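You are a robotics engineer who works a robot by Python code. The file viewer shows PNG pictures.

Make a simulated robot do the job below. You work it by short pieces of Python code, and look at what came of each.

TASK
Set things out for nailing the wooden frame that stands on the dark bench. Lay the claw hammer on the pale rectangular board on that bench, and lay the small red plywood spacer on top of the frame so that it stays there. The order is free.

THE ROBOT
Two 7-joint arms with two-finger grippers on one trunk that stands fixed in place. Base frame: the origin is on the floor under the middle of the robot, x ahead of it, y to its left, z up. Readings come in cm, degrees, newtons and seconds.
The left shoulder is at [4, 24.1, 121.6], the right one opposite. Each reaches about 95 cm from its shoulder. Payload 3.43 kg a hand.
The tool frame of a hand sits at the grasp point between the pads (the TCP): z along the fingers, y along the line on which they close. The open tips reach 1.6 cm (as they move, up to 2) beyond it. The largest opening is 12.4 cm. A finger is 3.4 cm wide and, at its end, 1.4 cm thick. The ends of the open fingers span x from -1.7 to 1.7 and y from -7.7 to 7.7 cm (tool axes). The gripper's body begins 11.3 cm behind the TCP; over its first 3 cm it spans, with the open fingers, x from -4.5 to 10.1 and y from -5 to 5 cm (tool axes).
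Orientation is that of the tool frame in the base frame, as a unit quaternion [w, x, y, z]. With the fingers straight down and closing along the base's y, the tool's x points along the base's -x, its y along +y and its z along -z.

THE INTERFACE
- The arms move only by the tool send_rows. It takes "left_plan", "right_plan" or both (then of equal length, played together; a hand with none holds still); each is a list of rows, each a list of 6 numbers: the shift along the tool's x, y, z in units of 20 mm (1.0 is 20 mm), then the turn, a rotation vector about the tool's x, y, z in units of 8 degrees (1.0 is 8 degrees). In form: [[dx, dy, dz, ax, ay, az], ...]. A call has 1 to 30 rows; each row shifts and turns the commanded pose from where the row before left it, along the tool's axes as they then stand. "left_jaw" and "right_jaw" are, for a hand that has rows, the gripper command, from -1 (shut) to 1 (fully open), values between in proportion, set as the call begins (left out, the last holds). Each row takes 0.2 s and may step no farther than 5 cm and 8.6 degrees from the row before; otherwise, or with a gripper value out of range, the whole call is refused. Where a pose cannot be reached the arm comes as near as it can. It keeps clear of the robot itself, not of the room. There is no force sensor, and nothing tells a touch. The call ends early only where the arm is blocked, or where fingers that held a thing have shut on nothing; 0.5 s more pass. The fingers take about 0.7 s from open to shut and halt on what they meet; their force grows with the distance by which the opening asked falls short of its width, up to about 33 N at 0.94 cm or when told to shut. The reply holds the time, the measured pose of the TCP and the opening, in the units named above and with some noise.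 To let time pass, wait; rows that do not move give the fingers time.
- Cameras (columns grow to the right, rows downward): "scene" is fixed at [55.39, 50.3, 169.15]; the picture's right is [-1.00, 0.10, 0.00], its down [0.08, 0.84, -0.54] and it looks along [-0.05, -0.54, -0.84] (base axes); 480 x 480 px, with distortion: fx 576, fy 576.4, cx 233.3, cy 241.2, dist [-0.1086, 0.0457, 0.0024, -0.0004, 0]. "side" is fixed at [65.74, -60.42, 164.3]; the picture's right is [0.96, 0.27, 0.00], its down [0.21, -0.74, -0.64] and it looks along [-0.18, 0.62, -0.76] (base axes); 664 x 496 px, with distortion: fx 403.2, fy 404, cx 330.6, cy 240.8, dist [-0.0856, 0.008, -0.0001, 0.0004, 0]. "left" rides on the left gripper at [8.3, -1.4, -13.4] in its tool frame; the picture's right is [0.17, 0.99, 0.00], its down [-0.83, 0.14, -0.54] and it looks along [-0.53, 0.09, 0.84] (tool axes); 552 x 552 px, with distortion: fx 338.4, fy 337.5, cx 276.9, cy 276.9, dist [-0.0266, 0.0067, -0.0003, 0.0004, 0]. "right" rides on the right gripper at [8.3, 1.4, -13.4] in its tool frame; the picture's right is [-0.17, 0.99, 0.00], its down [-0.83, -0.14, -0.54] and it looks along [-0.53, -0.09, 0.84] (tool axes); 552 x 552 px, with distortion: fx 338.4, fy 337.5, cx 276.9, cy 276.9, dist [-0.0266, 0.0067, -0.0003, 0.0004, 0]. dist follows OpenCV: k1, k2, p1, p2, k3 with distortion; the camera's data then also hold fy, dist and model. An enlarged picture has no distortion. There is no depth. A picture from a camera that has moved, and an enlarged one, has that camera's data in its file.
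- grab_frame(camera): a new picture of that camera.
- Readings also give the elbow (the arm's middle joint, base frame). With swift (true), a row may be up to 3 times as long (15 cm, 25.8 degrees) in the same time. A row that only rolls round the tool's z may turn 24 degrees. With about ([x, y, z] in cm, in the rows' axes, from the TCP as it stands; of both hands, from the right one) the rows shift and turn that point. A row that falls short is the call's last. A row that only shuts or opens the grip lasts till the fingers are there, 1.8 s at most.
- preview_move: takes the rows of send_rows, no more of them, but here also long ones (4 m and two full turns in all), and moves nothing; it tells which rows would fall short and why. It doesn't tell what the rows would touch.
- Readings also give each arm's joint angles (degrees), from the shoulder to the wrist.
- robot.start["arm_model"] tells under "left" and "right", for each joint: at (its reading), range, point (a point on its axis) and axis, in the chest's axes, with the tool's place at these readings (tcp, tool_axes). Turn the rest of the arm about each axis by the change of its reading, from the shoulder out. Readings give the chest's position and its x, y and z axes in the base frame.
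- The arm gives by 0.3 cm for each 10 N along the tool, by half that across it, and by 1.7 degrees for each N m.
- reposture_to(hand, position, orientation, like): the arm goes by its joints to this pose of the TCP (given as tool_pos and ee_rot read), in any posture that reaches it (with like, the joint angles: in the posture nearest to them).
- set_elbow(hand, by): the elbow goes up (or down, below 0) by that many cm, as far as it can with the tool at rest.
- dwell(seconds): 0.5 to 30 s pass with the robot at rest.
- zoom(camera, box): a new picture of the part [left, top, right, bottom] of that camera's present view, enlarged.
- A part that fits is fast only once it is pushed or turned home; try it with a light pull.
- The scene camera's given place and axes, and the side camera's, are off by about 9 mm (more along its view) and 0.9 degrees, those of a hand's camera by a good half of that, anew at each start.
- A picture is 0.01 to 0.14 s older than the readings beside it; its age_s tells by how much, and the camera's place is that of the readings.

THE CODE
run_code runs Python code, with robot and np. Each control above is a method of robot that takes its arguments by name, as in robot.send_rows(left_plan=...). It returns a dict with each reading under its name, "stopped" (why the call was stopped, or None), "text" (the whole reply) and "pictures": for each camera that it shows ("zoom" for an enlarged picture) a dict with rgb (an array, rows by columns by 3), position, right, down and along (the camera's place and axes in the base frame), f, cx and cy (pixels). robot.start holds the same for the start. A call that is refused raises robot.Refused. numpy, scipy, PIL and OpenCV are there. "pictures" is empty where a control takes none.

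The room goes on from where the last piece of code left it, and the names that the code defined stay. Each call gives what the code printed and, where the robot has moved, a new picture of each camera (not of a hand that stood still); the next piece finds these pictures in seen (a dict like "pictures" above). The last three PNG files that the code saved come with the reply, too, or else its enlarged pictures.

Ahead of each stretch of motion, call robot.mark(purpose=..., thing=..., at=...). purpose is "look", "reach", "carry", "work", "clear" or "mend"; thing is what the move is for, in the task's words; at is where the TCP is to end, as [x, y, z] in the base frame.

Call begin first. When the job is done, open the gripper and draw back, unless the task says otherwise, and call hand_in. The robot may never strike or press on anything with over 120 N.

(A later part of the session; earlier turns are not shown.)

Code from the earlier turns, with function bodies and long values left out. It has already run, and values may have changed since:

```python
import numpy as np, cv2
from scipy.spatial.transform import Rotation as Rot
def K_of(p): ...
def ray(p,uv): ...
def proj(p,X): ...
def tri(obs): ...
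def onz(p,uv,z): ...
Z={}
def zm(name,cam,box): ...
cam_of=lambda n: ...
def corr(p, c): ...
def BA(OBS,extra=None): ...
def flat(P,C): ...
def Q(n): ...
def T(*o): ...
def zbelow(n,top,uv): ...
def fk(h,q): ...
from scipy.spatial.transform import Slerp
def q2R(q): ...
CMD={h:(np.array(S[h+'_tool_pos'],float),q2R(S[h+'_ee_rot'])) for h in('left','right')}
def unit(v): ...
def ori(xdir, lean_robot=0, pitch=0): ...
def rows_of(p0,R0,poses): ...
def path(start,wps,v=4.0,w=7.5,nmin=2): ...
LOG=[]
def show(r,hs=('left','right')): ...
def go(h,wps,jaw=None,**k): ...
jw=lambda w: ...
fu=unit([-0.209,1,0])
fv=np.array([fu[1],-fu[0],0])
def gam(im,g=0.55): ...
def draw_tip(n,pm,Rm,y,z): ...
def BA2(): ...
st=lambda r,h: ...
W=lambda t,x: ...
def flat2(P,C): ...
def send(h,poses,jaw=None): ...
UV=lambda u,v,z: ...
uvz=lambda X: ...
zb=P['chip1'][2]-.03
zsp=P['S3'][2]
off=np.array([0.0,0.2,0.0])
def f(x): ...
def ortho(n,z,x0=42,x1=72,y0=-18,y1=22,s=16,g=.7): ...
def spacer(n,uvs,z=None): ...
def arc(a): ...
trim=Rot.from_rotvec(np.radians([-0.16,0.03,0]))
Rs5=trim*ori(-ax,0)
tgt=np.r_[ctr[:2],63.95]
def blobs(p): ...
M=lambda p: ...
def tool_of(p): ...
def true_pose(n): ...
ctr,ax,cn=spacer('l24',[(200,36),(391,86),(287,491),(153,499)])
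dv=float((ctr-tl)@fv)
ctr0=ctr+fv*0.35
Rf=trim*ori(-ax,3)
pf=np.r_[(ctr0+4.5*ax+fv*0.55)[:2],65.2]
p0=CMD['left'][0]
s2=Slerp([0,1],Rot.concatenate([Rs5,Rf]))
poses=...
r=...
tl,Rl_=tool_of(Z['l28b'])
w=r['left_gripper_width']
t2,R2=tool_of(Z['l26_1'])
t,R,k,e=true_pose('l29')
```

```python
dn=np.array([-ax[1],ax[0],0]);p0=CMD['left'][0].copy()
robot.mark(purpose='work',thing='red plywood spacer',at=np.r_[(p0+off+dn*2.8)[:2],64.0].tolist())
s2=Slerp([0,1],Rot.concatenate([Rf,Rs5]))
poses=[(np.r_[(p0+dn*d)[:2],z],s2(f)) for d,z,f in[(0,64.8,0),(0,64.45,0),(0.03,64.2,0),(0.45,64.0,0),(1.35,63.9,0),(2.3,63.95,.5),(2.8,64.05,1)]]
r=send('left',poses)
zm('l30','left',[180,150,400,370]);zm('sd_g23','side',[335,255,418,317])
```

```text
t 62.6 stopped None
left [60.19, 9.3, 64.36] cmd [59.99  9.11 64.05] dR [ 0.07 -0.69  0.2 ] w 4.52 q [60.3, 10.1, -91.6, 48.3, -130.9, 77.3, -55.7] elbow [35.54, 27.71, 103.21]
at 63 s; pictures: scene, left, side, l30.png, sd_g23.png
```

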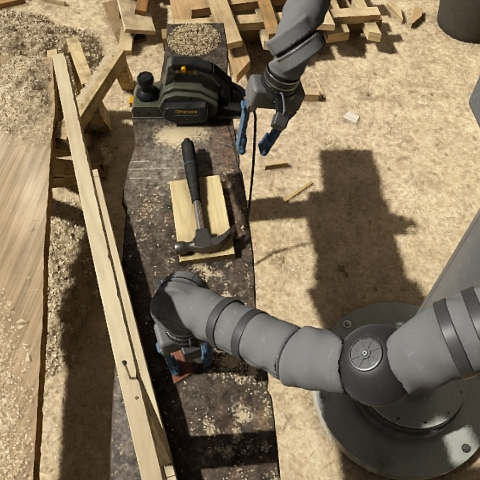

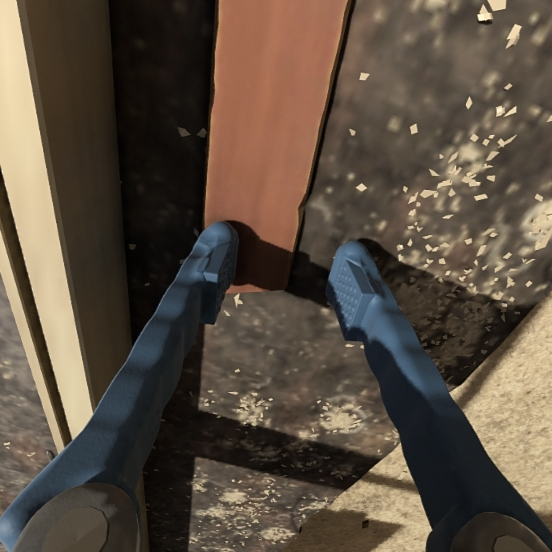

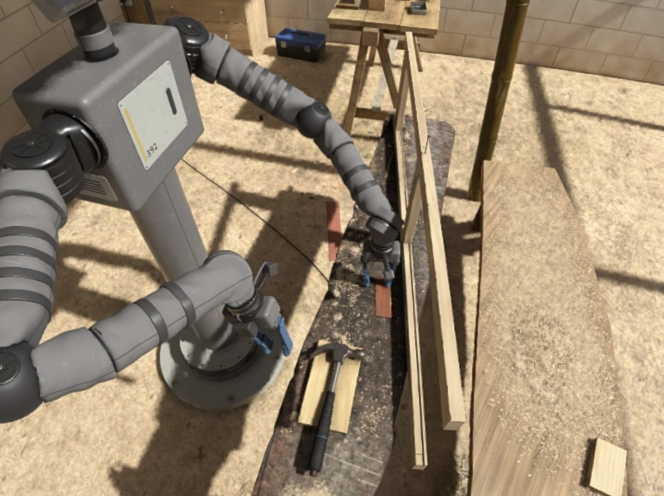

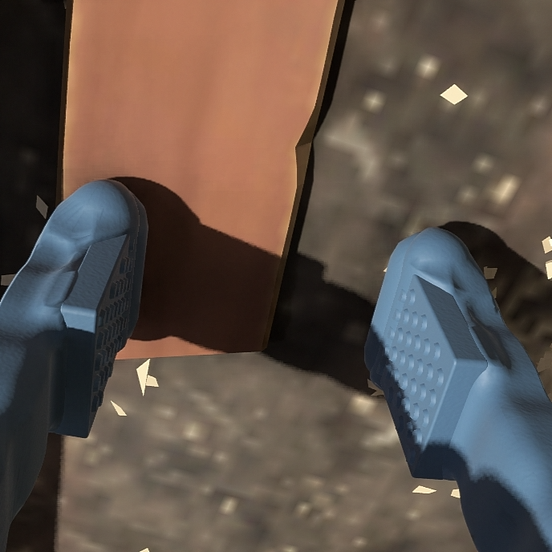

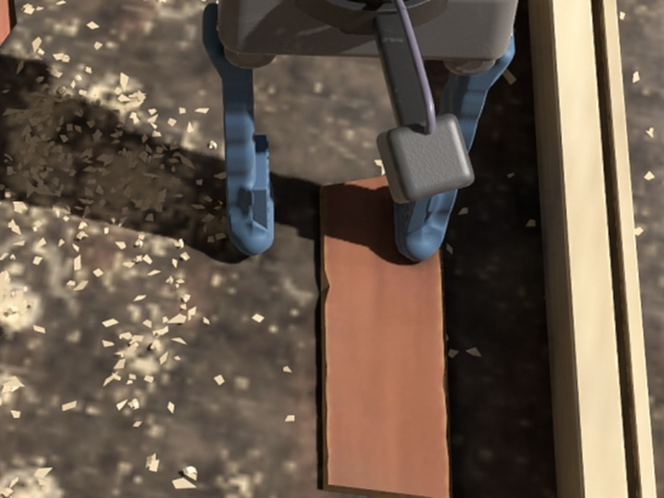

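```python
from scipy.optimize import nnls
import time
def sim2d(cmd,T,x0,par,log=False):
    # cmd(t)->(X,Z,half opening,roll) in m; Z=0: tips touch the bench. Soft convex contact model, planar.
    tau,dd,imp,muf,mub=par['tau'],par['d'],par['imp'],par['muf'],par['mub']
    w,th,m,r,dt=0.045,par.get('th',0.005),0.018,par.get('r',0.007),0.002
    Mi=1/np.array([m,m,m*(w*w+th*th)/12,1.5,1.5,0.5,0.01]);q=np.zeros(7);v=np.zeros(7)
    q[:3]=x0,th/2,0;q[3:7]=cmd(0);q[4]=max(q[4],par.get('z0',0));out=[]
    kk=np.array([6600,3300,22400,34.]);cc=np.array([160,120,900,1.0])
    Md=Mi.copy();Md[3:]=1/(1/Mi[3:]+dt*cc)
    for i in range(int(T/dt)):
        c=np.array(cmd(i*dt));cv=(np.array(cmd(i*dt+dt))-c)/dt;cv[2]=0
        F=np.zeros(7);F[1]=-m*9.81;sp=kk*(c-q[3:]);sp[2]=np.clip(sp[2],-66,66);F[3:]=sp+cc*(cv-v[3:])
        a0=Md*F;cs,sn=np.cos(q[2]),np.sin(q[2]);Rb=np.array([[cs,-sn],[sn,cs]]);con=[]
        def Js(p):
            J=np.zeros((2,7));J[0,0]=J[1,1]=1;J[0,2]=-(p[1]-q[1]);J[1,2]=p[0]-q[0];return J
        for sx in(-1,1):
            for sz in(-1,1):
                p=q[:2]+Rb@[sx*w/2,sz*th/2]
                if p[1]<0:con.append((Js(p),np.array([0,1.]),p[1],mub,1/m,par.get('db',dd)))
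            pc=np.array([q[3]+sx*(q[5]+r),q[4]+r+sx*(q[5]+r)*q[6]]);Jf=np.zeros((2,7));Jf[0,3]=Jf[1,4]=1;Jf[0,5]=sx;Jf[1,6]=sx*(q[5]+r)
            if pc[1]<r:con.append((Jf,np.array([0,1.]),pc[1]-r,muf,2.,dd))
            l=Rb.T@(pc-q[:2]);cl=np.clip(l,[-w/2,-th/2],[w/2,th/2]);ds=np.linalg.norm(l-cl)
            if 1e-6<ds<r:
                n=Rb@(l-cl)/ds;p=q[:2]+Rb@cl+n*(ds-r)/2;con.append((Jf-Js(p),n,ds-r,muf,1/m+2,dd))
        a=a0
        if con:
            J=[];ar=[];R=[];G=np.zeros((2*len(con),)*2)
            for j,(Jc,n,pen,mu,iw,d) in enumerate(con):
                jn=n@Jc;jt=np.array([n[1],-n[0]])@Jc;b=2/(d*tau);k=1/(d*tau*tau)
                J+=[jn,jt];ar+=[-b*jn@v-k*pen,-b*jt@v];Rn=(1-d)/d*iw/2;R+=[Rn,Rn/imp];G[2*j:2*j+2,2*j:2*j+2]=[[1,1],[mu,-mu]]
            J=np.array(J);A=(J*Md)@J.T;L=np.linalg.cholesky(A+np.diag(R));g=J@a0-ar
            f=G@nnls(L.T@G,-np.linalg.solve(L,g),maxiter=500)[0]
            for it in range(par.get('ns',0)):
                for j,cn_ in enumerate(con):
                    t_=2*j+1;f[t_]=np.clip(f[t_]-(A[t_]@f+g[t_])/A[t_,t_],-cn_[3]*f[t_-1],cn_[3]*f[t_-1])
            a=a0+Md*(J.T@f)
        v=v+a*dt;q=q+v*dt
        if log:out.append(q.copy())
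    return np.array(out) if log else q
ramp=lambda t,t0,t1:np.clip((t-t0)/(t1-t0),0,1)
def tests(par):
    a=sim2d(lambda t:(-0.025*t,-0.001,0.026,0),0.8,0.002,par)          # slow push, 2 cm
    b=sim2d(lambda t:(0,0.0,0.0232-0.003*ramp(t,.02,.06),0),0.6,0.0002,par)  # unloaded pinch
    c=sim2d(lambda t:(0,-0.0025,0.0312-0.0085*ramp(t,.02,.1),0),0.5,0.0042,par) # off-centre closing
    return 'push x %.2f z %.2f | pinch x %.2f th %.0f z %.2f w %.2f | c x %.2f th %.0f z %.2f'%((a[0]-.002)*100,a[4]*100,b[0]*100,np.degrees(b[2]),b[4]*100,b[5]*200,c[0]*100,np.degrees(c[2]),c[4]*100)
t0_=time.time()
for tau,d in((0.005,.95),(0.005,.99),(0.01,.99),(0.02,.95)):
    for imp,ns in((1,0),(10,0),(10,3)):
        for muf,mub in((1,1),(1.5,.6)):
            print(tau,d,imp,ns,muf,mub,tests(dict(tau=tau,d=d,imp=imp,ns=ns,muf=muf,mub=mub)))
print(time.time()-t0_)
```

```text
0.005 0.95 1 0 1 1 push x -1.77 z -0.00 | pinch x 0.00 th -0 z 0.23 w 4.12 | c x 0.08 th -0 z -0.00
0.005 0.95 1 0 1.5 0.6 push x -1.75 z 0.00 | pinch x 0.00 th -0 z 0.23 w 4.12 | c x 0.09 th -0 z -0.00
0.005 0.95 10 0 1 1 push x -1.75 z 0.00 | pinch x 0.00 th -0 z 0.07 w 4.29 | c x 0.09 th -0 z -0.00
0.005 0.95 10 0 1.5 0.6 push x -1.75 z 0.00 | pinch x -0.00 th 0 z 0.07 w 4.29 | c x 0.06 th -0 z -0.00
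0.005 0.95 10 3 1 1 push x -1.74 z 0.01 | pinch x -0.00 th 0 z -0.00 w 4.33 | c x 0.10 th -0 z -0.00
0.005 0.95 10 3 1.5 0.6 push x -1.76 z 0.00 | pinch x -0.00 th 0 z -0.00 w 4.33 | c x 0.05 th -0 z -0.00
0.005 0.99 1 0 1 1 push x -1.76 z 0.00 | pinch x 0.00 th -0 z 0.18 w 4.26 | c x 0.09 th -0 z -0.00
0.005 0.99 1 0 1.5 0.6 push x -1.77 z 0.00 | pinch x 0.00 th -0 z 0.18 w 4.26 | c x 0.08 th -0 z -0.00
0.005 0.99 10 0 1 1 push x -1.74 z 0.01 | pinch x -0.00 th 0 z 0.03 w 4.39 | c x 0.11 th -0 z 0.00
0.005 0.99 10 0 1.5 0.6 push x -1.77 z 0.01 | pinch x 0.00 th 0 z 0.02 w 4.40 | c x 0.04 th -0 z -0.00
0.005 0.99 10 3 1 1 push x -1.73 z 0.02 | pinch x -0.00 th 0 z 0.02 w 4.41 | c x 0.13 th -0 z 0.01
0.005 0.99 10 3 1.5 0.6 push x -1.77 z 0.01 | pinch x -0.00 th 0 z 0.00 w 4.41 | c x 0.05 th -0 z 0.00
0.01 0.99 1 0 1 1 push x -1.76 z 0.00 | pinch x -0.00 th 0 z 0.21 w 4.16 | c x 0.09 th -0 z -0.00
0.01 0.99 1 0 1.5 0.6 push x -1.76 z -0.00 | pinch x -0.00 th 0 z 0.21 w 4.16 | c x 0.09 th -0 z -0.00
0.01 0.99 10 0 1 1 push x -1.75 z 0.00 | pinch x -0.00 th 0 z 0.03 w 4.33 | c x 0.09 th -0 z -0.00
0.01 0.99 10 0 1.5 0.6 push x -1.77 z 0.00 | pinch x -0.00 th 0 z 0.03 w 4.33 | c x 0.05 th -0 z -0.00
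0.01 0.99 10 3 1 1 push x -1.74 z 0.01 | pinch x -0.00 th 0 z -0.00 w 4.35 | c x 0.11 th -0 z -0.00
0.01 0.99 10 3 1.5 0.6 push x -1.76 z 0.01 | pinch x -0.00 th 0 z 0.00 w 4.34 | c x 0.07 th -0 z 0.00
0.02 0.95 1 0 1 1 push x -1.74 z 0.00 | pinch x -0.00 th 0 z 0.07 w 4.07 | c x 0.08 th -0 z -0.01
0.02 0.95 1 0 1.5 0.6 push x -1.74 z -0.00 | pinch x -0.00 th 0 z 0.07 w 4.07 | c x 0.08 th 0 z -0.01
0.02 0.95 10 0 1 1 push x -1.71 z 0.00 | pinch x 0.00 th -0 z 0.02 w 4.09 | c x 0.11 th -0 z -0.01
0.02 0.95 10 0 1.5 0.6 push x -1.71 z -0.00 | pinch x 0.00 th -0 z 0.02 w 4.09 | c x 0.11 th -0 z -0.01
0.02 0.95 10 3 1 1 push x -1.66 z 0.00 | pinch x 0.00 th -0 z -0.00 w 4.10 | c x 0.12 th -0 z -0.01
0.02 0.95 10 3 1.5 0.6 push x -1.70 z -0.00 | pinch x 0.00 th -0 z -0.00 w 4.10 | c x 0.13 th -0 z -0.01
2.5168991088867188
at 63 s; pictures: none, as the robot has not moved
```

```python
def poly_of(p):
    w,th=0.0225,0.0048
    pts=[(-w+p['nb'],0),(w-p['fb'],0),(w,p['fh']*th),(w-p['ft'],th),(-w+p['nt'],th),(-w,p['nh']*th)]
    return np.array(pts)-[0,th/2]
def sim2d(cmd,T,x0,par,log=False,q0=None):
    tau,dd,imp,muf,mub=par['tau'],par['d'],par['imp'],par['muf'],par['mub']
    V=poly_of(par);Ed=np.roll(V,-1,0)-V;E2_=(Ed**2).sum(1)
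    w,th,m,r,dt=0.045,0.0048,0.018,par.get('r',0.007),0.002
    Mi=1/np.array([m,m,m*(w*w+th*th)/12,1.5,1.5,0.5,0.01]);q=np.zeros(7);v=np.zeros(7)
    q[:3]=x0,th/2,0;q[3:7]=cmd(0);q[4]=max(q[4],0);out=[]
    if q0 is not None:q=q0.copy()
    kk=np.array([6600,3300,22400,34.]);cc=np.array([160,120,900,1.0])
    Md=Mi.copy();Md[3:]=1/(1/Mi[3:]+dt*cc)
    for i in range(int(T/dt)):
        c=np.array(cmd(i*dt));cv=(np.array(cmd(i*dt+dt))-c)/dt;cv[2]=0
        F=np.zeros(7);F[1]=-m*9.81;sp=kk*(c-q[3:]);sp[2]=min(66,max(-66,sp[2]));F[3:]=sp+cc*(cv-v[3:])
        a0=Md*F;cs,sn=np.cos(q[2]),np.sin(q[2]);Rb=np.array([[cs,-sn],[sn,cs]]);con=[]
        def Js(p):
            J=np.zeros((2,7));J[0,0]=J[1,1]=1;J[0,2]=-(p[1]-q[1]);J[1,2]=p[0]-q[0];return J
        PW=q[:2]+V@Rb.T
        for p in PW[PW[:,1]<0]:con.append((Js(p),np.array([0,1.]),p[1],mub,1/m,par['db']))
        for sx in(-1,1):
            pc=np.array([q[3]+sx*(q[5]+r),q[4]+r+sx*(q[5]+r)*q[6]]);Jf=np.zeros((2,7));Jf[0,3]=Jf[1,4]=1;Jf[0,5]=sx;Jf[1,6]=sx*(q[5]+r)
            if pc[1]<r:con.append((Jf,np.array([0,1.]),pc[1]-r,muf,2.,dd))
            l=Rb.T@(pc-q[:2]);cl=V+np.clip(((l-V)*Ed).sum(1)/E2_,0,1)[:,None]*Ed;D=np.hypot(*(l-cl).T);j=D.argmin();cl=cl[j];ds=D[j]
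            if 1e-6<ds<r:
                n=Rb@(l-cl)/ds;p=q[:2]+Rb@cl+n*(ds-r)/2;con.append((Jf-Js(p),n,ds-r,muf,1/m+2,dd))
            if PW[:,1].max()>pc[1]:
                be=0.13+(0.022-q[5])/0.125;n=np.array([sx*np.cos(be),-np.sin(be)]);up=np.array([sx*np.sin(be),np.cos(be)])
                for p in PW:
                    pen=(pc-p)@n-r
                    if (p-pc)@up>0 and -0.005<pen<0:con.append((Jf-Js(p),n,pen,muf,1/m+2,dd))
        a=a0
        if con:
            J=[];ar=[];R=[];G=np.zeros((2*len(con),)*2)
            for j,(Jc,n,pen,mu,iw,d) in enumerate(con):
                jn=n@Jc;jt=np.array([n[1],-n[0]])@Jc;b=2/(d*tau);k=1/(d*tau*tau)
                J+=[jn,jt];ar+=[-b*jn@v-k*pen,-b*jt@v];Rn=(1-d)/d*iw/2;R+=[Rn,Rn/imp];G[2*j:2*j+2,2*j:2*j+2]=[[1,1],[mu,-mu]]
            J=np.array(J);A=(J*Md)@J.T;L=np.linalg.cholesky(A+np.diag(R));g=J@a0-ar
            f=G@nnls(L.T@G,-np.linalg.solve(L,g),maxiter=500)[0]
            for it in range(par.get('ns',0)):
                for j,cn_ in enumerate(con):
                    t_=2*j+1;f[t_]=np.clip(f[t_]-(A[t_]@f+g[t_])/A[t_,t_],-cn_[3]*f[t_-1],cn_[3]*f[t_-1])
            a=a0+Md*(J.T@f)
        v=v+a*dt;q=q+v*dt
        if log:out.append(q.copy())
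    return np.array(out) if log else q
ramp=lambda t,t0,t1:min(1.,max(0.,(t-t0)/(t1-t0)))
def score(par,cut=1e9):
    o={}
    a=sim2d(lambda t:(-0.025*t,-0.001,0.026,0),0.7,0.002,par);o['push']=[(a[0]-.002)*100,a[4]*100]
    e=((o['push'][0]+.3)/.3)**2
    if e>cut:return e+100,o
    b=sim2d(lambda t:(0,0.0,0.0232-0.003*ramp(t,.02,.06),0),0.4,0.0,par);o['pinch']=[b[0]*100,np.degrees(b[2]),b[4]*100,b[5]*200]
    e+=((b[0]*100-.25)/.12)**2+min(9,((np.degrees(b[2])+4)/2)**2)+((b[4]*100-.33)/.08)**2
    h=sim2d(lambda t:(0,-0.0066,0.0227-0.0017*ramp(t,.02,.05)-0.0016*ramp(t,.35,.38),0),0.8,0.0,par);o['p6']=[h[0]*100,np.degrees(h[2]),h[4]*100,h[5]*200]
    e+=((h[4]*100-.2)/.1)**2+((h[5]*200-4.2)/.12)**2
    c=sim2d(lambda t:(0,-0.0025,0.0312-0.0085*ramp(t,.02,.1),0),0.6,0.0042,par,True);o['c']=[c[-1,0]*100,np.degrees(c[:,2].min()),c[-1,4]*100]
    e+=((np.degrees(c[:,2].min())+85)/35)**2
    hw=lambda t:0.062-0.0445*ramp(t,0,.45)
    f=sim2d(lambda t:(0,-0.002+(hw(t-.04)-.034)**2/.19,hw(t),0),0.6,0.036,par);o['fast']=[(f[0]-.036)*100,f[4]*100]
    e+=((o['fast'][0]+1.8)/.7)**2
    return e,o
rng=np.random.default_rng(0)
def draw():
    u=rng.uniform
    return dict(tau=rng.choice([.004,.006,.01,.02]),d=1-10**u(-3,-1),db=1-10**u(-3,-1),imp=rng.choice([1,1,3,10,20]),ns=int(rng.choice([0,0,3])),muf=10**u(-1.2,.35),mub=u(.4,1.6),r=u(.004,.009),
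      fb=u(0,1)**2*.008+1e-5,ft=u(0,.008),fh=u(.03,.8),nb=u(0,1)**2*.003+1e-5,nt=u(0,1)**2*.003+1e-5,nh=u(.1,.97))
RES=[];t0_=time.time()
while time.time()-t0_<100:
    p=draw()
    try:e,o=score(p,4)
    except Exception:continue
    RES.append((e,p,o))
RES.sort(key=lambda a:a[0]);print(len(RES),sum(a[0]<100 for a in RES))
for e,p,o in RES[:14]:print(round(e,1),{k:round(float(v),4) for k,v in p.items()},'\n    ',{k:np.round(v,2).tolist() for k,v in o.items()})
```

```text
1151 349
18.8 {'tau': 0.004, 'd': 0.9186, 'db': 0.9882, 'imp': 10.0, 'ns': 0.0, 'muf': 0.1449, 'mub': 1.1604, 'r': 0.0054, 'fb': 0.0066, 'ft': 0.0055, 'fh': 0.5694, 'nb': 0.0002, 'nt': 0.0001, 'nh': 0.1734} 
     {'push': [-0.49, 0.34], 'pinch': [0.07, -3.8, 0.16, 4.12], 'p6': [0.04, -2.0, 0.01, 4.21], 'c': [0.33, -14.59, -0.0], 'fast': [-0.48, 0.39]}
19.4 {'tau': 0.006, 'd': 0.9976, 'db': 0.9408, 'imp': 10.0, 'ns': 3.0, 'muf': 0.4486, 'mub': 1.2473, 'r': 0.0063, 'fb': 0.0051, 'ft': 0.0067, 'fh': 0.6184, 'nb': 0.0002, 'nt': 0.0, 'nh': 0.6727} 
     {'push': [-0.81, 0.05], 'pinch': [0.12, -2.5, 0.16, 4.15], 'p6': [0.04, -0.54, -0.0, 4.34], 'c': [0.23, -9.04, -0.0], 'fast': [-1.54, 0.37]}
19.6 {'tau': 0.006, 'd': 0.997, 'db': 0.9833, 'imp': 1.0, 'ns': 0.0, 'muf': 0.4209, 'mub': 1.4799, 'r': 0.0064, 'fb': 0.0067, 'ft': 0.0048, 'fh': 0.6016, 'nb': 0.0007, 'nt': 0.0012, 'nh': 0.8822} 
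     {'push': [-0.8, 0.13], 'pinch': [0.12, -1.88, 0.15, 4.14], 'p6': [0.04, -0.29, 0.01, 4.3], 'c': [0.28, -10.62, -0.0], 'fast': [-1.12, 0.41]}
19.8 {'tau': 0.004, 'd': 0.9831, 'db': 0.9975, 'imp': 1.0, 'ns': 0.0, 'muf': 0.4712, 'mub': 1.3366, 'r': 0.0049, 'fb': 0.0068, 'ft': 0.0027, 'fh': 0.4384, 'nb': 0.0012, 'nt': 0.0009, 'nh': 0.6068} 
     {'push': [-0.85, 0.19], 'pinch': [0.07, -0.86, 0.15, 4.15], 'p6': [0.02, -0.02, 0.07, 4.22], 'c': [0.31, -13.26, -0.0], 'fast': [-1.13, 0.43]}
20.3 {'tau': 0.02, 'd': 0.9984, 'db': 0.9988, 'imp': 1.0, 'ns': 0.0, 'muf': 0.2589, 'mub': 1.2807, 'r': 0.0055, 'fb': 0.0059, 'ft': 0.0025, 'fh': 0.5605, 'nb': 0.0025, 'nt': 0.0005, 'nh': 0.8376} 
     {'push': [-0.55, 0.28], 'pinch': [0.11, -2.75, 0.17, 4.16], 'p6': [0.02, -16.8, -0.0, 3.94], 'c': [0.34, -17.14, -0.0], 'fast': [-0.94, 0.42]}
20.7 {'tau': 0.01, 'd': 0.9983, 'db': 0.9989, 'imp': 1.0, 'ns': 3.0, 'muf': 0.4996, 'mub': 1.1095, 'r': 0.0047, 'fb': 0.0008, 'ft': 0.0058, 'fh': 0.327, 'nb': 0.0007, 'nt': 0.0001, 'nh': 0.1579} 
     {'push': [-0.64, 0.28], 'pinch': [0.14, -1.48, 0.14, 4.14], 'p6': [0.07, -0.08, 0.02, 4.27], 'c': [0.36, -0.19, 0.04], 'fast': [-0.84, 0.43]}
20.8 {'tau': 0.004, 'd': 0.9485, 'db': 0.9848, 'imp': 1.0, 'ns': 3.0, 'muf': 0.5123, 'mub': 1.5168, 'r': 0.0078, 'fb': 0.0068, 'ft': 0.0053, 'fh': 0.7349, 'nb': 0.0, 'nt': 0.0, 'nh': 0.5064} 
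     {'push': [-0.7, 0.03], 'pinch': [0.07, -1.81, 0.13, 4.13], 'p6': [0.02, -0.03, -0.0, 4.2], 'c': [0.23, -3.82, -0.0], 'fast': [-1.74, 0.4]}
21.0 {'tau': 0.004, 'd': 0.9575, 'db': 0.9963, 'imp': 1.0, 'ns': 0.0, 'muf': 0.8216, 'mub': 1.3145, 'r': 0.0049, 'fb': 0.0001, 'ft': 0.0055, 'fh': 0.2571, 'nb': 0.002, 'nt': 0.0, 'nh': 0.34} 
     {'push': [-0.33, 0.39], 'pinch': [0.11, -1.87, 0.11, 4.12], 'p6': [0.09, -0.8, 0.03, 4.14], 'c': [0.32, -0.2, 0.01], 'fast': [-0.78, 0.41]}
21.4 {'tau': 0.004, 'd': 0.9947, 'db': 0.992, 'imp': 20.0, 'ns': 0.0, 'muf': 0.3214, 'mub': 1.1896, 'r': 0.004, 'fb': 0.0, 'ft': 0.0042, 'fh': 0.1833, 'nb': 0.0002, 'nt': 0.0006, 'nh': 0.5821} 
     {'push': [-0.47, 0.43], 'pinch': [0.12, -3.12, 0.13, 4.2], 'p6': [0.07, -0.04, 0.01, 4.3], 'c': [0.36, -0.19, 0.01], 'fast': [-0.53, 0.44]}
21.9 {'tau': 0.004, 'd': 0.9647, 'db': 0.9657, 'imp': 20.0, 'ns': 0.0, 'muf': 0.0924, 'mub': 1.325, 'r': 0.0064, 'fb': 0.0057, 'ft': 0.003, 'fh': 0.5145, 'nb': 0.0002, 'nt': 0.0005, 'nh': 0.5335} 
     {'push': [-0.3, 0.38], 'pinch': [0.06, -2.4, 0.11, 4.12], 'p6': [0.04, -0.37, 0.01, 4.17], 'c': [0.39, -23.26, -0.0], 'fast': [-0.27, 0.41]}
22.2 {'tau': 0.004, 'd': 0.9511, 'db': 0.9974, 'imp': 10.0, 'ns': 3.0, 'muf': 0.4277, 'mub': 1.3918, 'r': 0.006, 'fb': 0.0057, 'ft': 0.0014, 'fh': 0.5879, 'nb': 0.0, 'nt': 0.0001, 'nh': 0.8347} 
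     {'push': [-0.89, 0.27], 'pinch': [0.08, -2.15, 0.15, 4.21], 'p6': [0.06, -0.18, 0.01, 4.25], 'c': [0.24, -5.8, -0.0], 'fast': [-0.89, 0.41]}
22.3 {'tau': 0.004, 'd': 0.9867, 'db': 0.9854, 'imp': 3.0, 'ns': 0.0, 'muf': 0.2705, 'mub': 1.0076, 'r': 0.0044, 'fb': 0.0062, 'ft': 0.0054, 'fh': 0.287, 'nb': 0.0001, 'nt': 0.0008, 'nh': 0.252} 
     {'push': [-0.89, 0.21], 'pinch': [0.09, -1.76, 0.11, 4.12], 'p6': [0.05, -0.46, 0.03, 4.19], 'c': [0.3, -8.39, -0.0], 'fast': [-1.51, 0.43]}
22.8 {'tau': 0.01, 'd': 0.9923, 'db': 0.9981, 'imp': 1.0, 'ns': 0.0, 'muf': 0.4801, 'mub': 1.0366, 'r': 0.0045, 'fb': 0.0059, 'ft': 0.0057, 'fh': 0.1446, 'nb': 0.0, 'nt': 0.0001, 'nh': 0.4569} 
     {'push': [-0.79, 0.21], 'pinch': [0.15, -1.85, 0.09, 4.1], 'p6': [0.12, -1.38, 0.01, 4.12], 'c': [0.37, -6.82, -0.0], 'fast': [-1.47, 0.43]}
23.1 {'tau': 0.01, 'd': 0.9901, 'db': 0.9969, 'imp': 3.0, 'ns': 0.0, 'muf': 0.2962, 'mub': 1.4145, 'r': 0.0053, 'fb': 0.0071, 'ft': 0.0009, 'fh': 0.6223, 'nb': 0.0, 'nt': 0.0002, 'nh': 0.8574} 
     {'push': [-0.49, 0.26], 'pinch': [0.04, -1.33, 0.12, 4.28], 'p6': [0.02, -0.13, -0.0, 4.28], 'c': [0.27, -19.33, -0.0], 'fast': [-0.66, 0.42]}
at 63 s; pictures: none, as the robot has not moved
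```

```python
tl,Rl_=tool_of(Z['l30']);w=LOG[-1]['left_gripper_width']
for nm,uvs in (('near top',[(340,0),(315,100),(265,348)]),('far',[(65,0),(61,100),(58,190)])):
    print(nm,[uvz(onz(Q('l30'),uv,zsp)) for uv in uvs],[Rl_.inv().apply(onz(Q('l30'),uv,zsp)-tl).round(2) for uv in uvs])
print('tcp',uvz(tl),'cmd',uvz(CMD['left'][0]+off),'far tip',uvz(tl+Rl_.apply([0,-w/2-.72,1.15])))
def tp():
    Z['lx']=robot.grab_frame(camera='left')['pictures']['left'];t,R,k,e=true_pose('lx');print('true',uvz(t),'roll %.2f'%np.degrees(R.apply([0,-1,0])[2]),k,round(e,2),'cmd',uvz(CMD['left'][0]+off));return t,R
tp();
```

```text
near top [array([-8.47, 60.63, 62.66]), array([-6.75, 60.65, 62.66]), array([-1.41, 60.47, 62.66])] [array([5.35, 0.42, 1.72]), array([3.63, 0.36, 1.72]), array([-1.71,  0.42,  1.7 ])]
far [array([-7.61, 65.11, 62.66]), array([-5.9 , 65.06, 62.66]), array([-4.17, 64.99, 62.66])] [array([ 4.6 , -4.08,  1.79]), array([ 2.89, -4.06,  1.78]), array([ 1.15, -4.04,  1.78])]
tcp [-3.11 60.9  64.37] cmd [-3.16 60.63 64.05] far tip [-3.04 63.89 63.26]
true [-3.18 60.89 64.23] roll 0.87 149 0.09 cmd [-3.16 60.63 64.05]
at 63 s; pictures: none, as the robot has not moved
```

```python
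p0=CMD['left'][0].copy()
robot.mark(purpose='work',thing='red plywood spacer',at=np.r_[(p0+off-dn*1.55)[:2],64.0].tolist())
poses=[(np.r_[(p0-dn*d)[:2],z],Rs5) for d,z in[(0.4,64.2),(0.95,64.2),(1.35,64.0),(1.55,63.72)]]
r=send('left',poses);tp()
zm('l31','left',[180,150,400,370]);zm('sd_g24','side',[335,255,418,317])
```

```text
t 63.9 stopped None
left [61.38, 9.49, 64.25] cmd [61.5   9.47 63.72] dR [ 0.13 -0.44  0.2 ] w 4.37 q [60.6, 7.3, -90.9, 41.6, -128.9, 76.9, -60.1] elbow [35.87, 25.67, 103.68]
true [-3.24 62.15 64.17] roll 0.49 157 0.08 cmd [-3.12 62.17 63.72]
at 64 s; pictures: scene, left, side, l31.png, sd_g24.png
```

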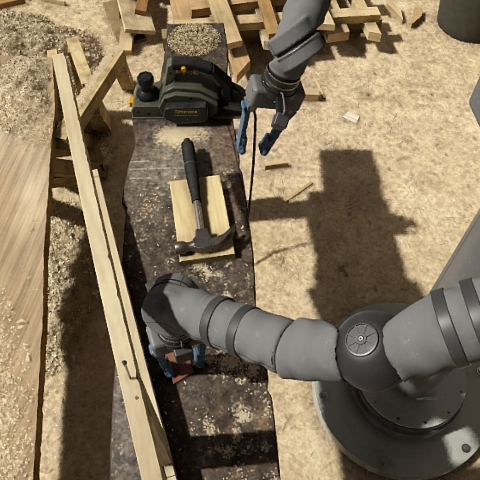

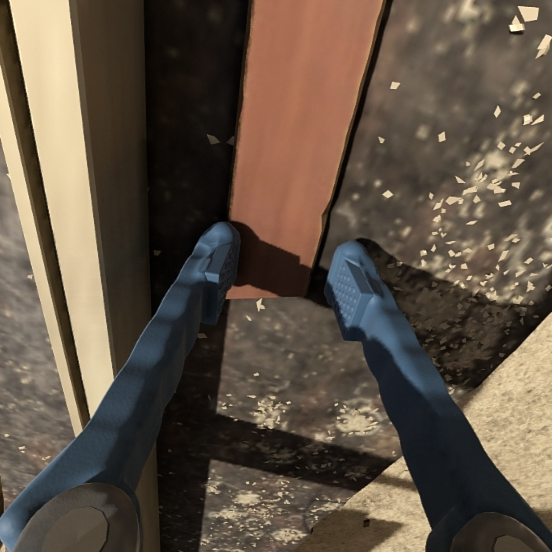

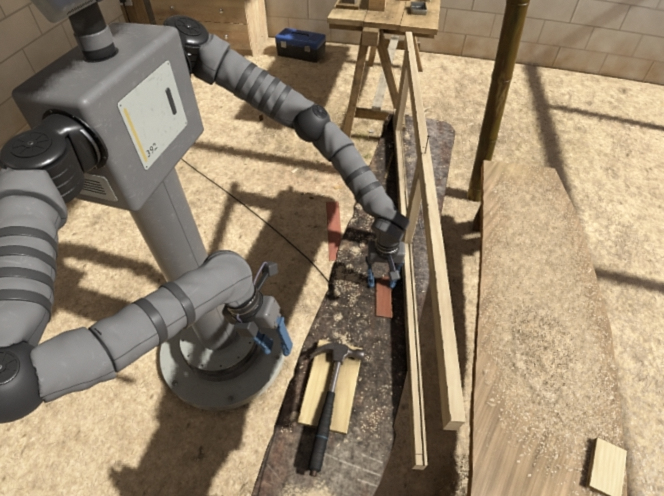

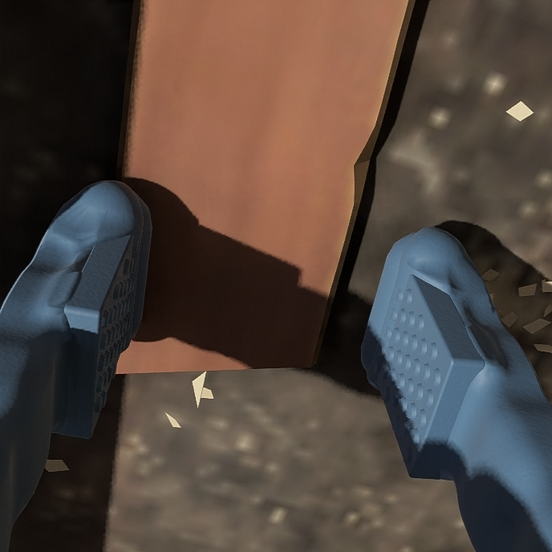

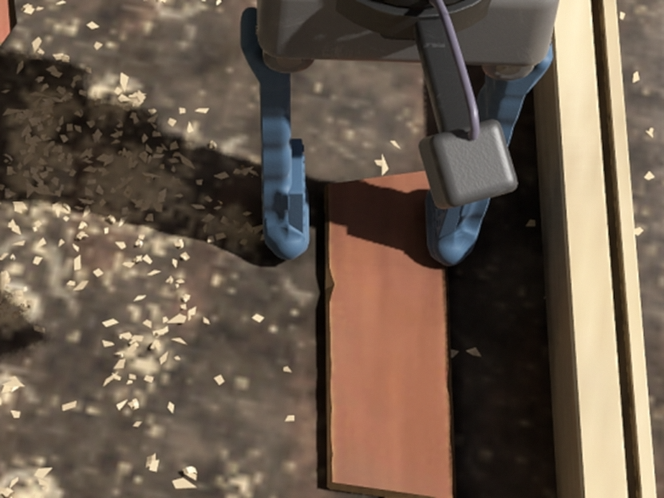

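```python
p0=CMD['left'][0].copy()
r=send('left',[(p0-dn*0.33,Rs5)]);tp()
zm('l32','left',[180,150,400,370]);zm('sd_g25','side',[335,255,418,317])
```

```text
t 64.7 stopped None
left [61.96, 9.67, 64.34] cmd [61.82  9.55 63.72] dR [ 0.23 -0.67  0.04] w 4.54 q [60.6, 6.4, -90.7, 39.5, -128.6, 76.4, -61.3] elbow [35.89, 25.17, 103.32]
true [-3.25 62.68 64.12] roll 0.80 138 0.08 cmd [-3.11 62.5  63.72]
at 65 s; pictures: scene, left, side, l32.png, sd_g25.png
```

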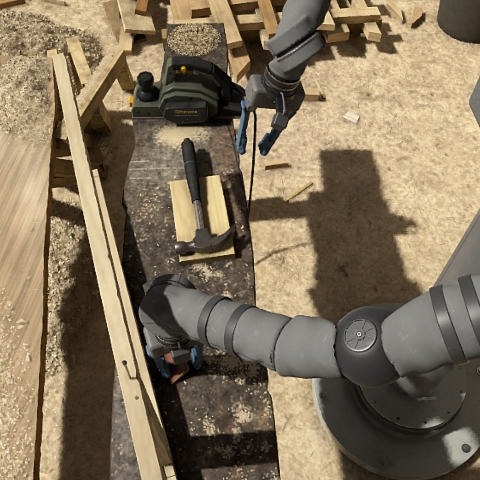

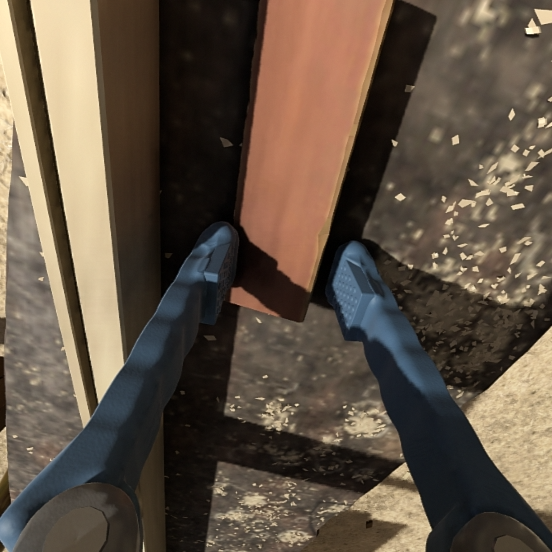

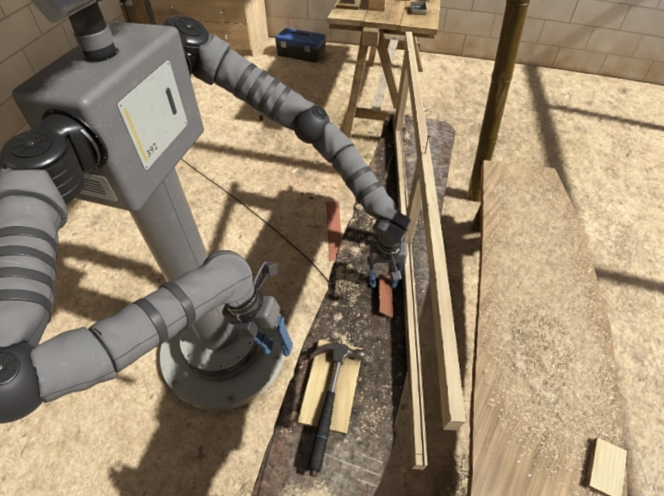

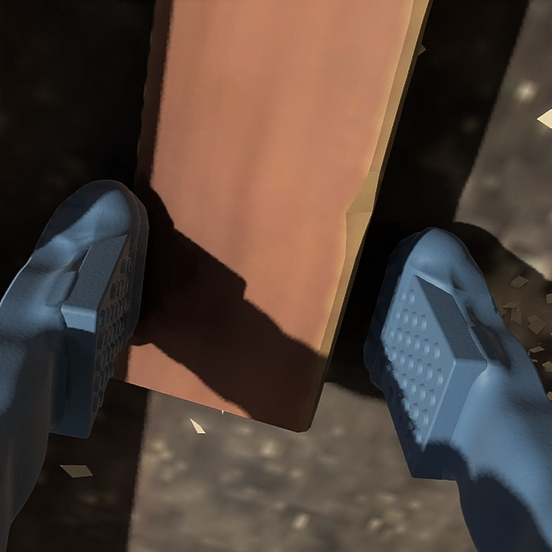

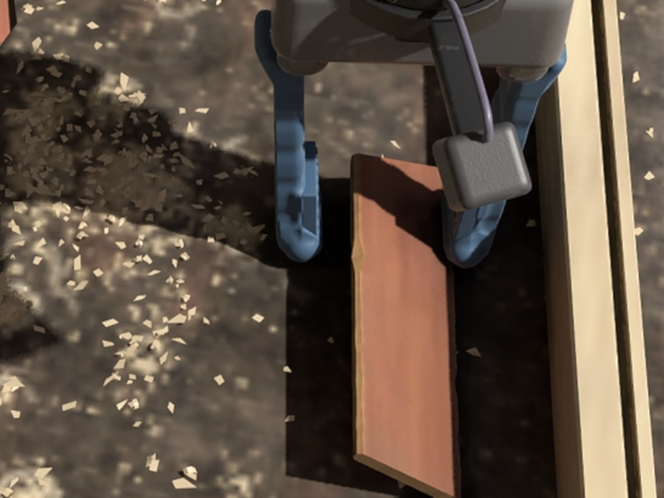

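```python
robot.mark(purpose='reach',thing='red plywood spacer',at=UV(-3.1,64.6,64.0).tolist())
p0=CMD['left'][0].copy()
r=send('left',[(p0-dn*0.25,Rs5)]);tp()
zm('sd_g26','side',[335,262,418,324])
r=send('left',[(p0-dn*0.57,Rs5)],jaw=jw(3.9));tp()
zm('l33','left',[180,150,400,370]);zm('sd_g27','side',[335,262,418,324])
```

```text
t 65.8 stopped None
left [62.1, 9.78, 63.97] cmd [62.06  9.6  63.72] dR [ 0.2  -0.35  0.04] w 4.46 q [60.4, 5.4, -90.3, 36.7, -127.7, 76.3, -63.2] elbow [36.08, 24.26, 103.37]
true [-3.12 62.89 63.8 ] roll 0.28 121 0.08 cmd [-3.1  62.75 63.72]
t 66.9 stopped None
left [62.17, 9.59, 64.28] cmd [62.37  9.68 63.72] dR [ 0.13 -0.44  0.37] w 4.14 q [60.7, 5.5, -90.5, 37.2, -127.9, 76.5, -62.8] elbow [35.97, 24.67, 103.3]
true [-3.18 62.92 64.09] roll 0.44 120 0.09 cmd [-3.09 63.07 63.72]
at 67 s; pictures: scene, left, side, sd_g26.png, l33.png, sd_g27.png
```

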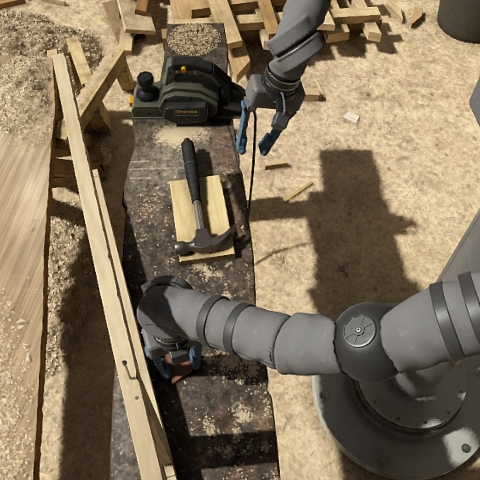

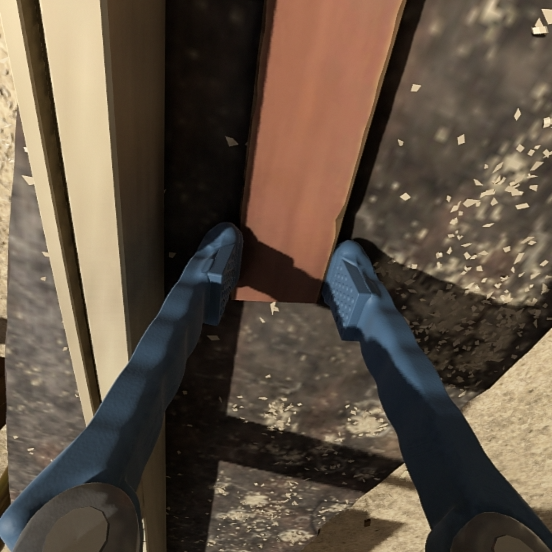

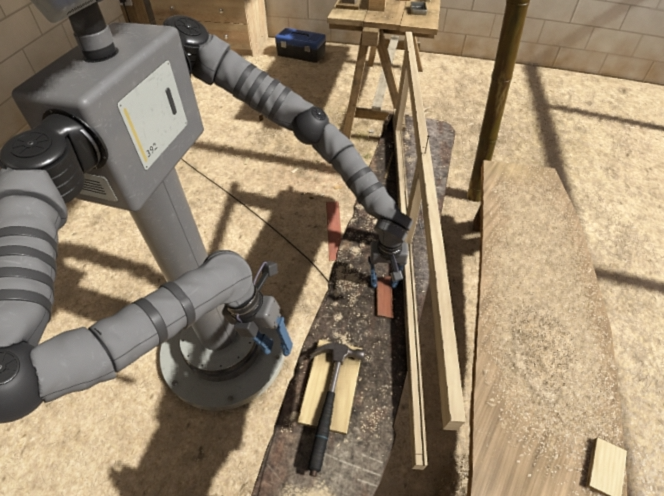

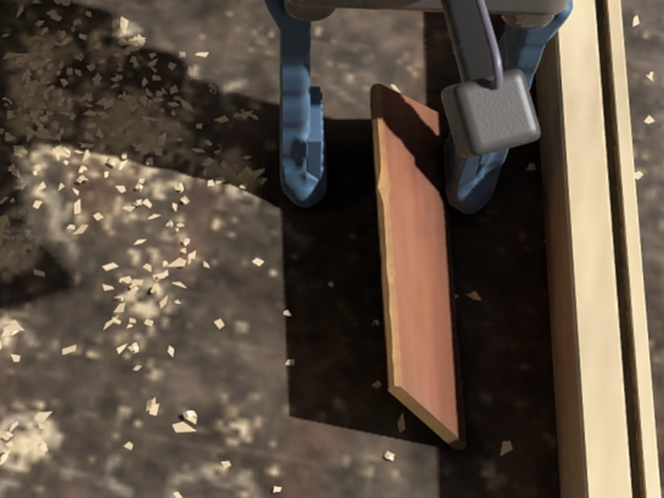

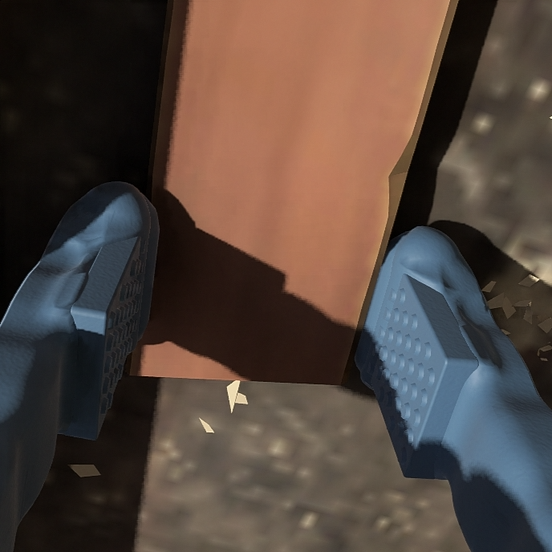

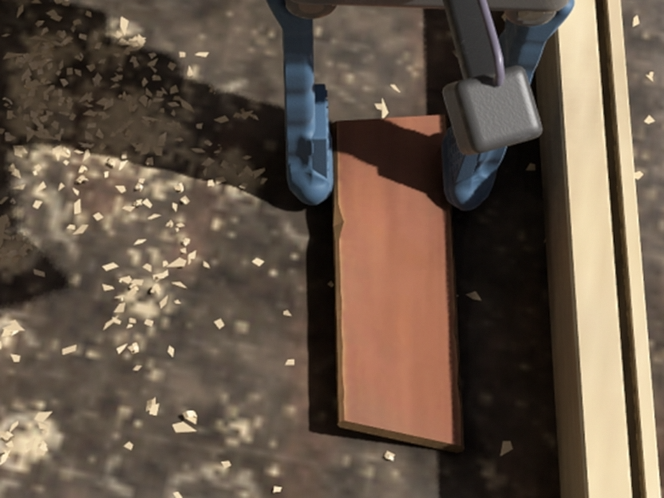

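```python
uc=(CMD['left'][0]+off)@fu
def pose(v,z,lean=0): return UV(uc,v,z)-off,trim*ori(-ax,lean)
robot.mark(purpose='mend',thing='red plywood spacer',at=UV(uc,62.9,64.0).tolist())
r=send('left',[pose(62.68,63.72,-1.0)]);tp()
r=send('left',[CMD['left']],jaw=jw(4.28));tp()
zm('l34','left',[180,150,400,370]);zm('sd_g28','side',[335,262,418,324])
```

```text
t 67.7 stopped None
left [62.2, 9.58, 64.32] cmd [61.99  9.6  63.72] dR [ 0.44 -0.75  0.1 ] w 4.14 q [60.8, 4.8, -90.4, 35.6, -127.3, 77.0, -63.9] elbow [36.33, 24.18, 103.32]
true [-3.19 62.96 64.12] roll -0.15 137 0.08 cmd [-3.09 62.68 63.72]
t 68.1 stopped None
left [62.2, 9.57, 64.32] cmd [61.99  9.6  63.72] dR [ 0.45 -0.75  0.26] w 4.11 q [60.8, 4.8, -90.4, 35.6, -127.3, 77.0, -63.8] elbow [36.33, 24.18, 103.32]
true [-3.2  62.95 64.12] roll -0.17 136 0.08 cmd [-3.09 62.68 63.72]
at 68 s; pictures: scene, side, l34.png, sd_g28.png
```

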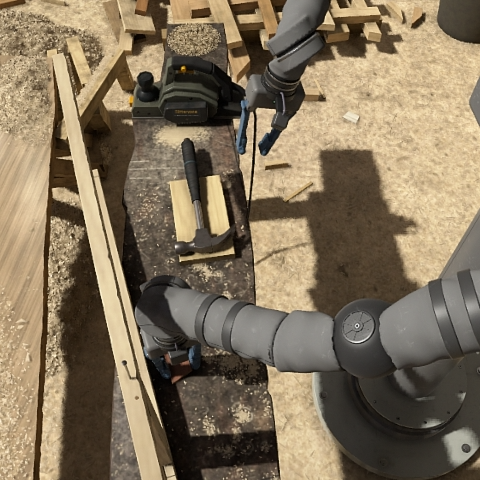

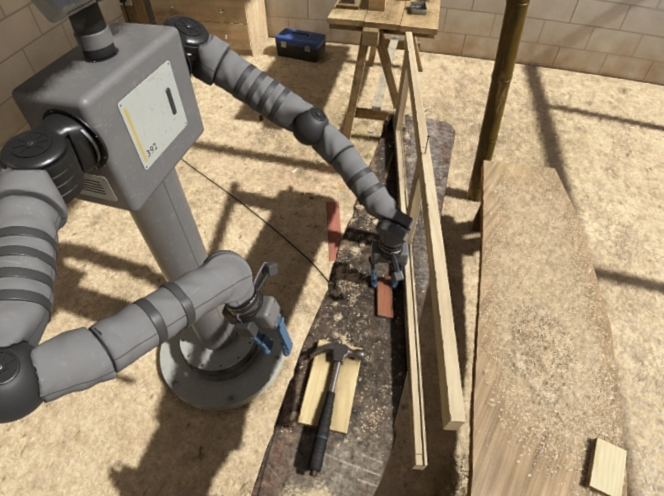

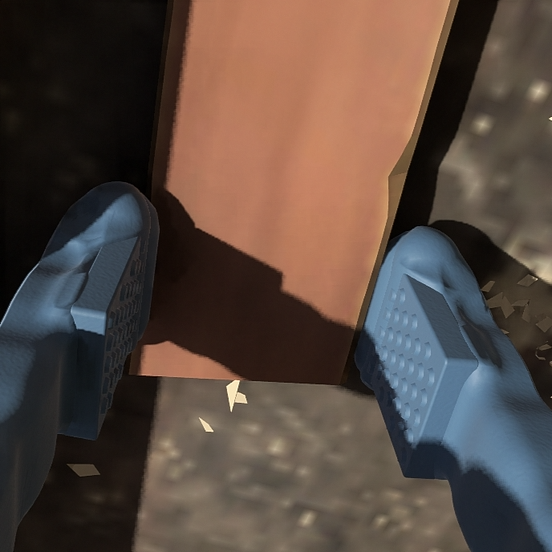

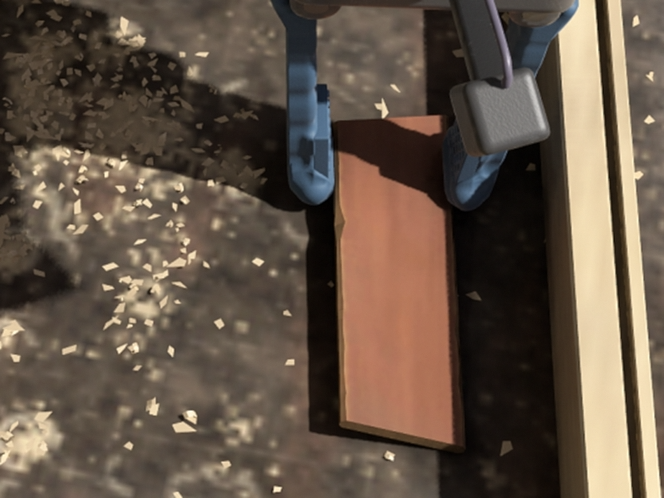

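```python
r=send('left',[CMD['left']],jaw=jw(4.45));t,R=tp();print('lip',t@fv+r['left_gripper_width']/2)
zm('l35','left',[180,150,400,370]);zm('sd_g29','side',[335,262,418,324])
```

```text
t 68.8 stopped None
left [62.22, 9.59, 64.25] cmd [61.99  9.6  63.72] dR [ 0.14 -0.95  0.11] w 4.51 q [60.7, 5.1, -90.2, 36.0, -127.3, 76.7, -63.7] elbow [36.04, 24.43, 103.54]
true [-3.2  62.97 64.06] roll -0.05 128 0.09 cmd [-3.09 62.68 63.72]
lip 65.22452749109729
at 69 s; pictures: scene, left, side, l35.png, sd_g29.png
```

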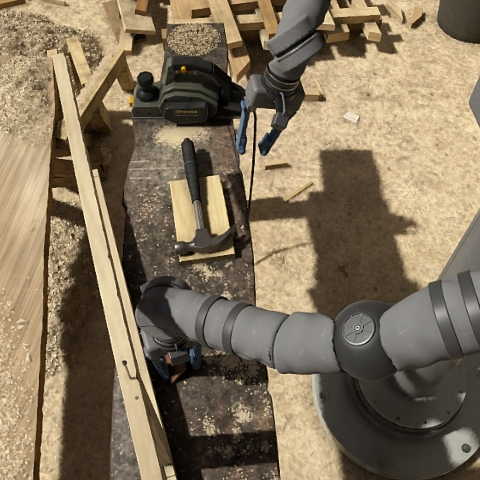

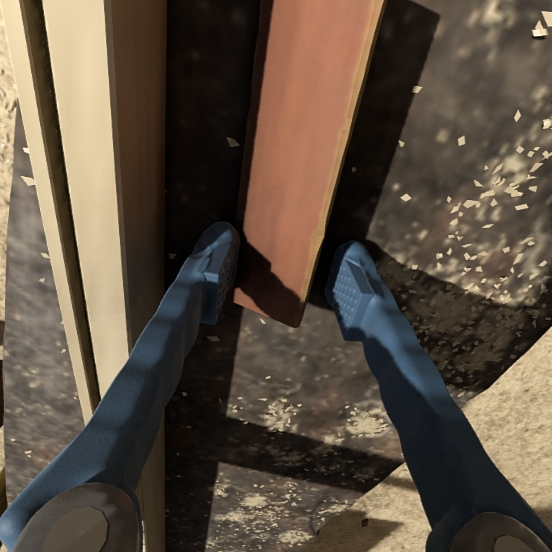

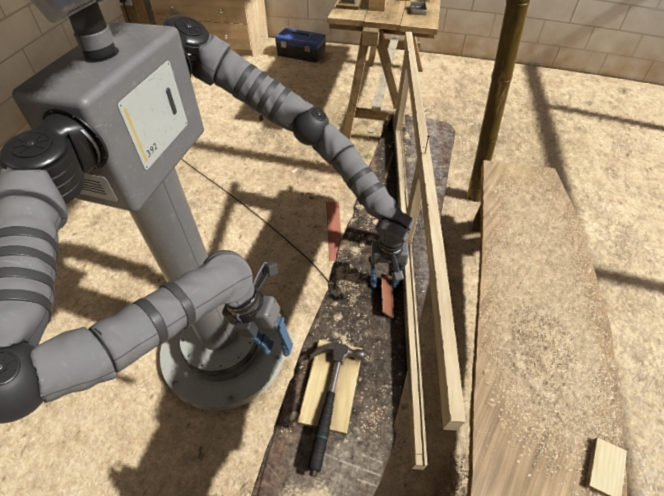

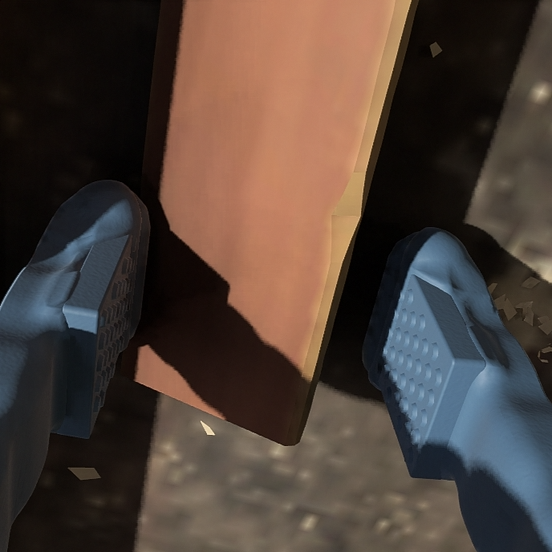

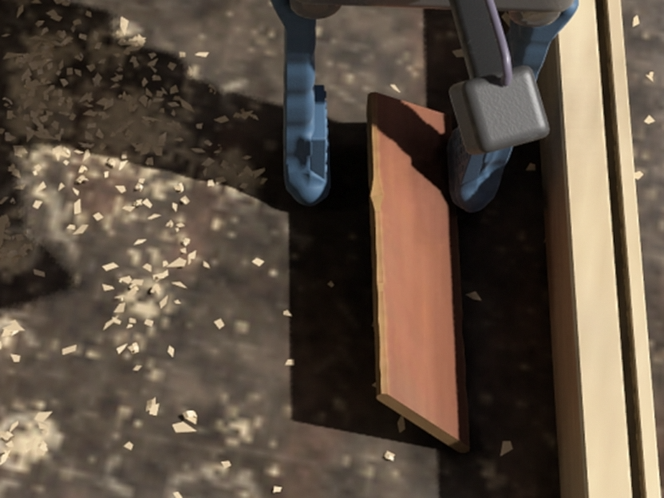

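```python
robot.mark(purpose='reach',thing='red plywood spacer',at=UV(uc,64.6,64.0).tolist())
r=send('left',[pose(62.88,63.72,-1.3)]);t,R=tp();print('lip',t@fv+r['left_gripper_width']/2)
zm('l36','left',[180,150,400,370]);zm('sd_g30','side',[335,262,418,324])
```

```text
t 69.7 stopped None
left [62.25, 9.87, 64.04] cmd [62.18  9.64 63.72] dR [ 0.32 -0.74  0.1 ] w 4.45 q [60.5, 4.0, -90.1, 33.8, -126.7, 76.8, -65.1] elbow [35.88, 23.53, 103.49]
true [-3.16 62.97 63.81] roll -0.57 129 0.08 cmd [-3.09 62.88 63.72]
lip 65.19119993830385
at 70 s; pictures: scene, side, l36.png, sd_g30.png
```

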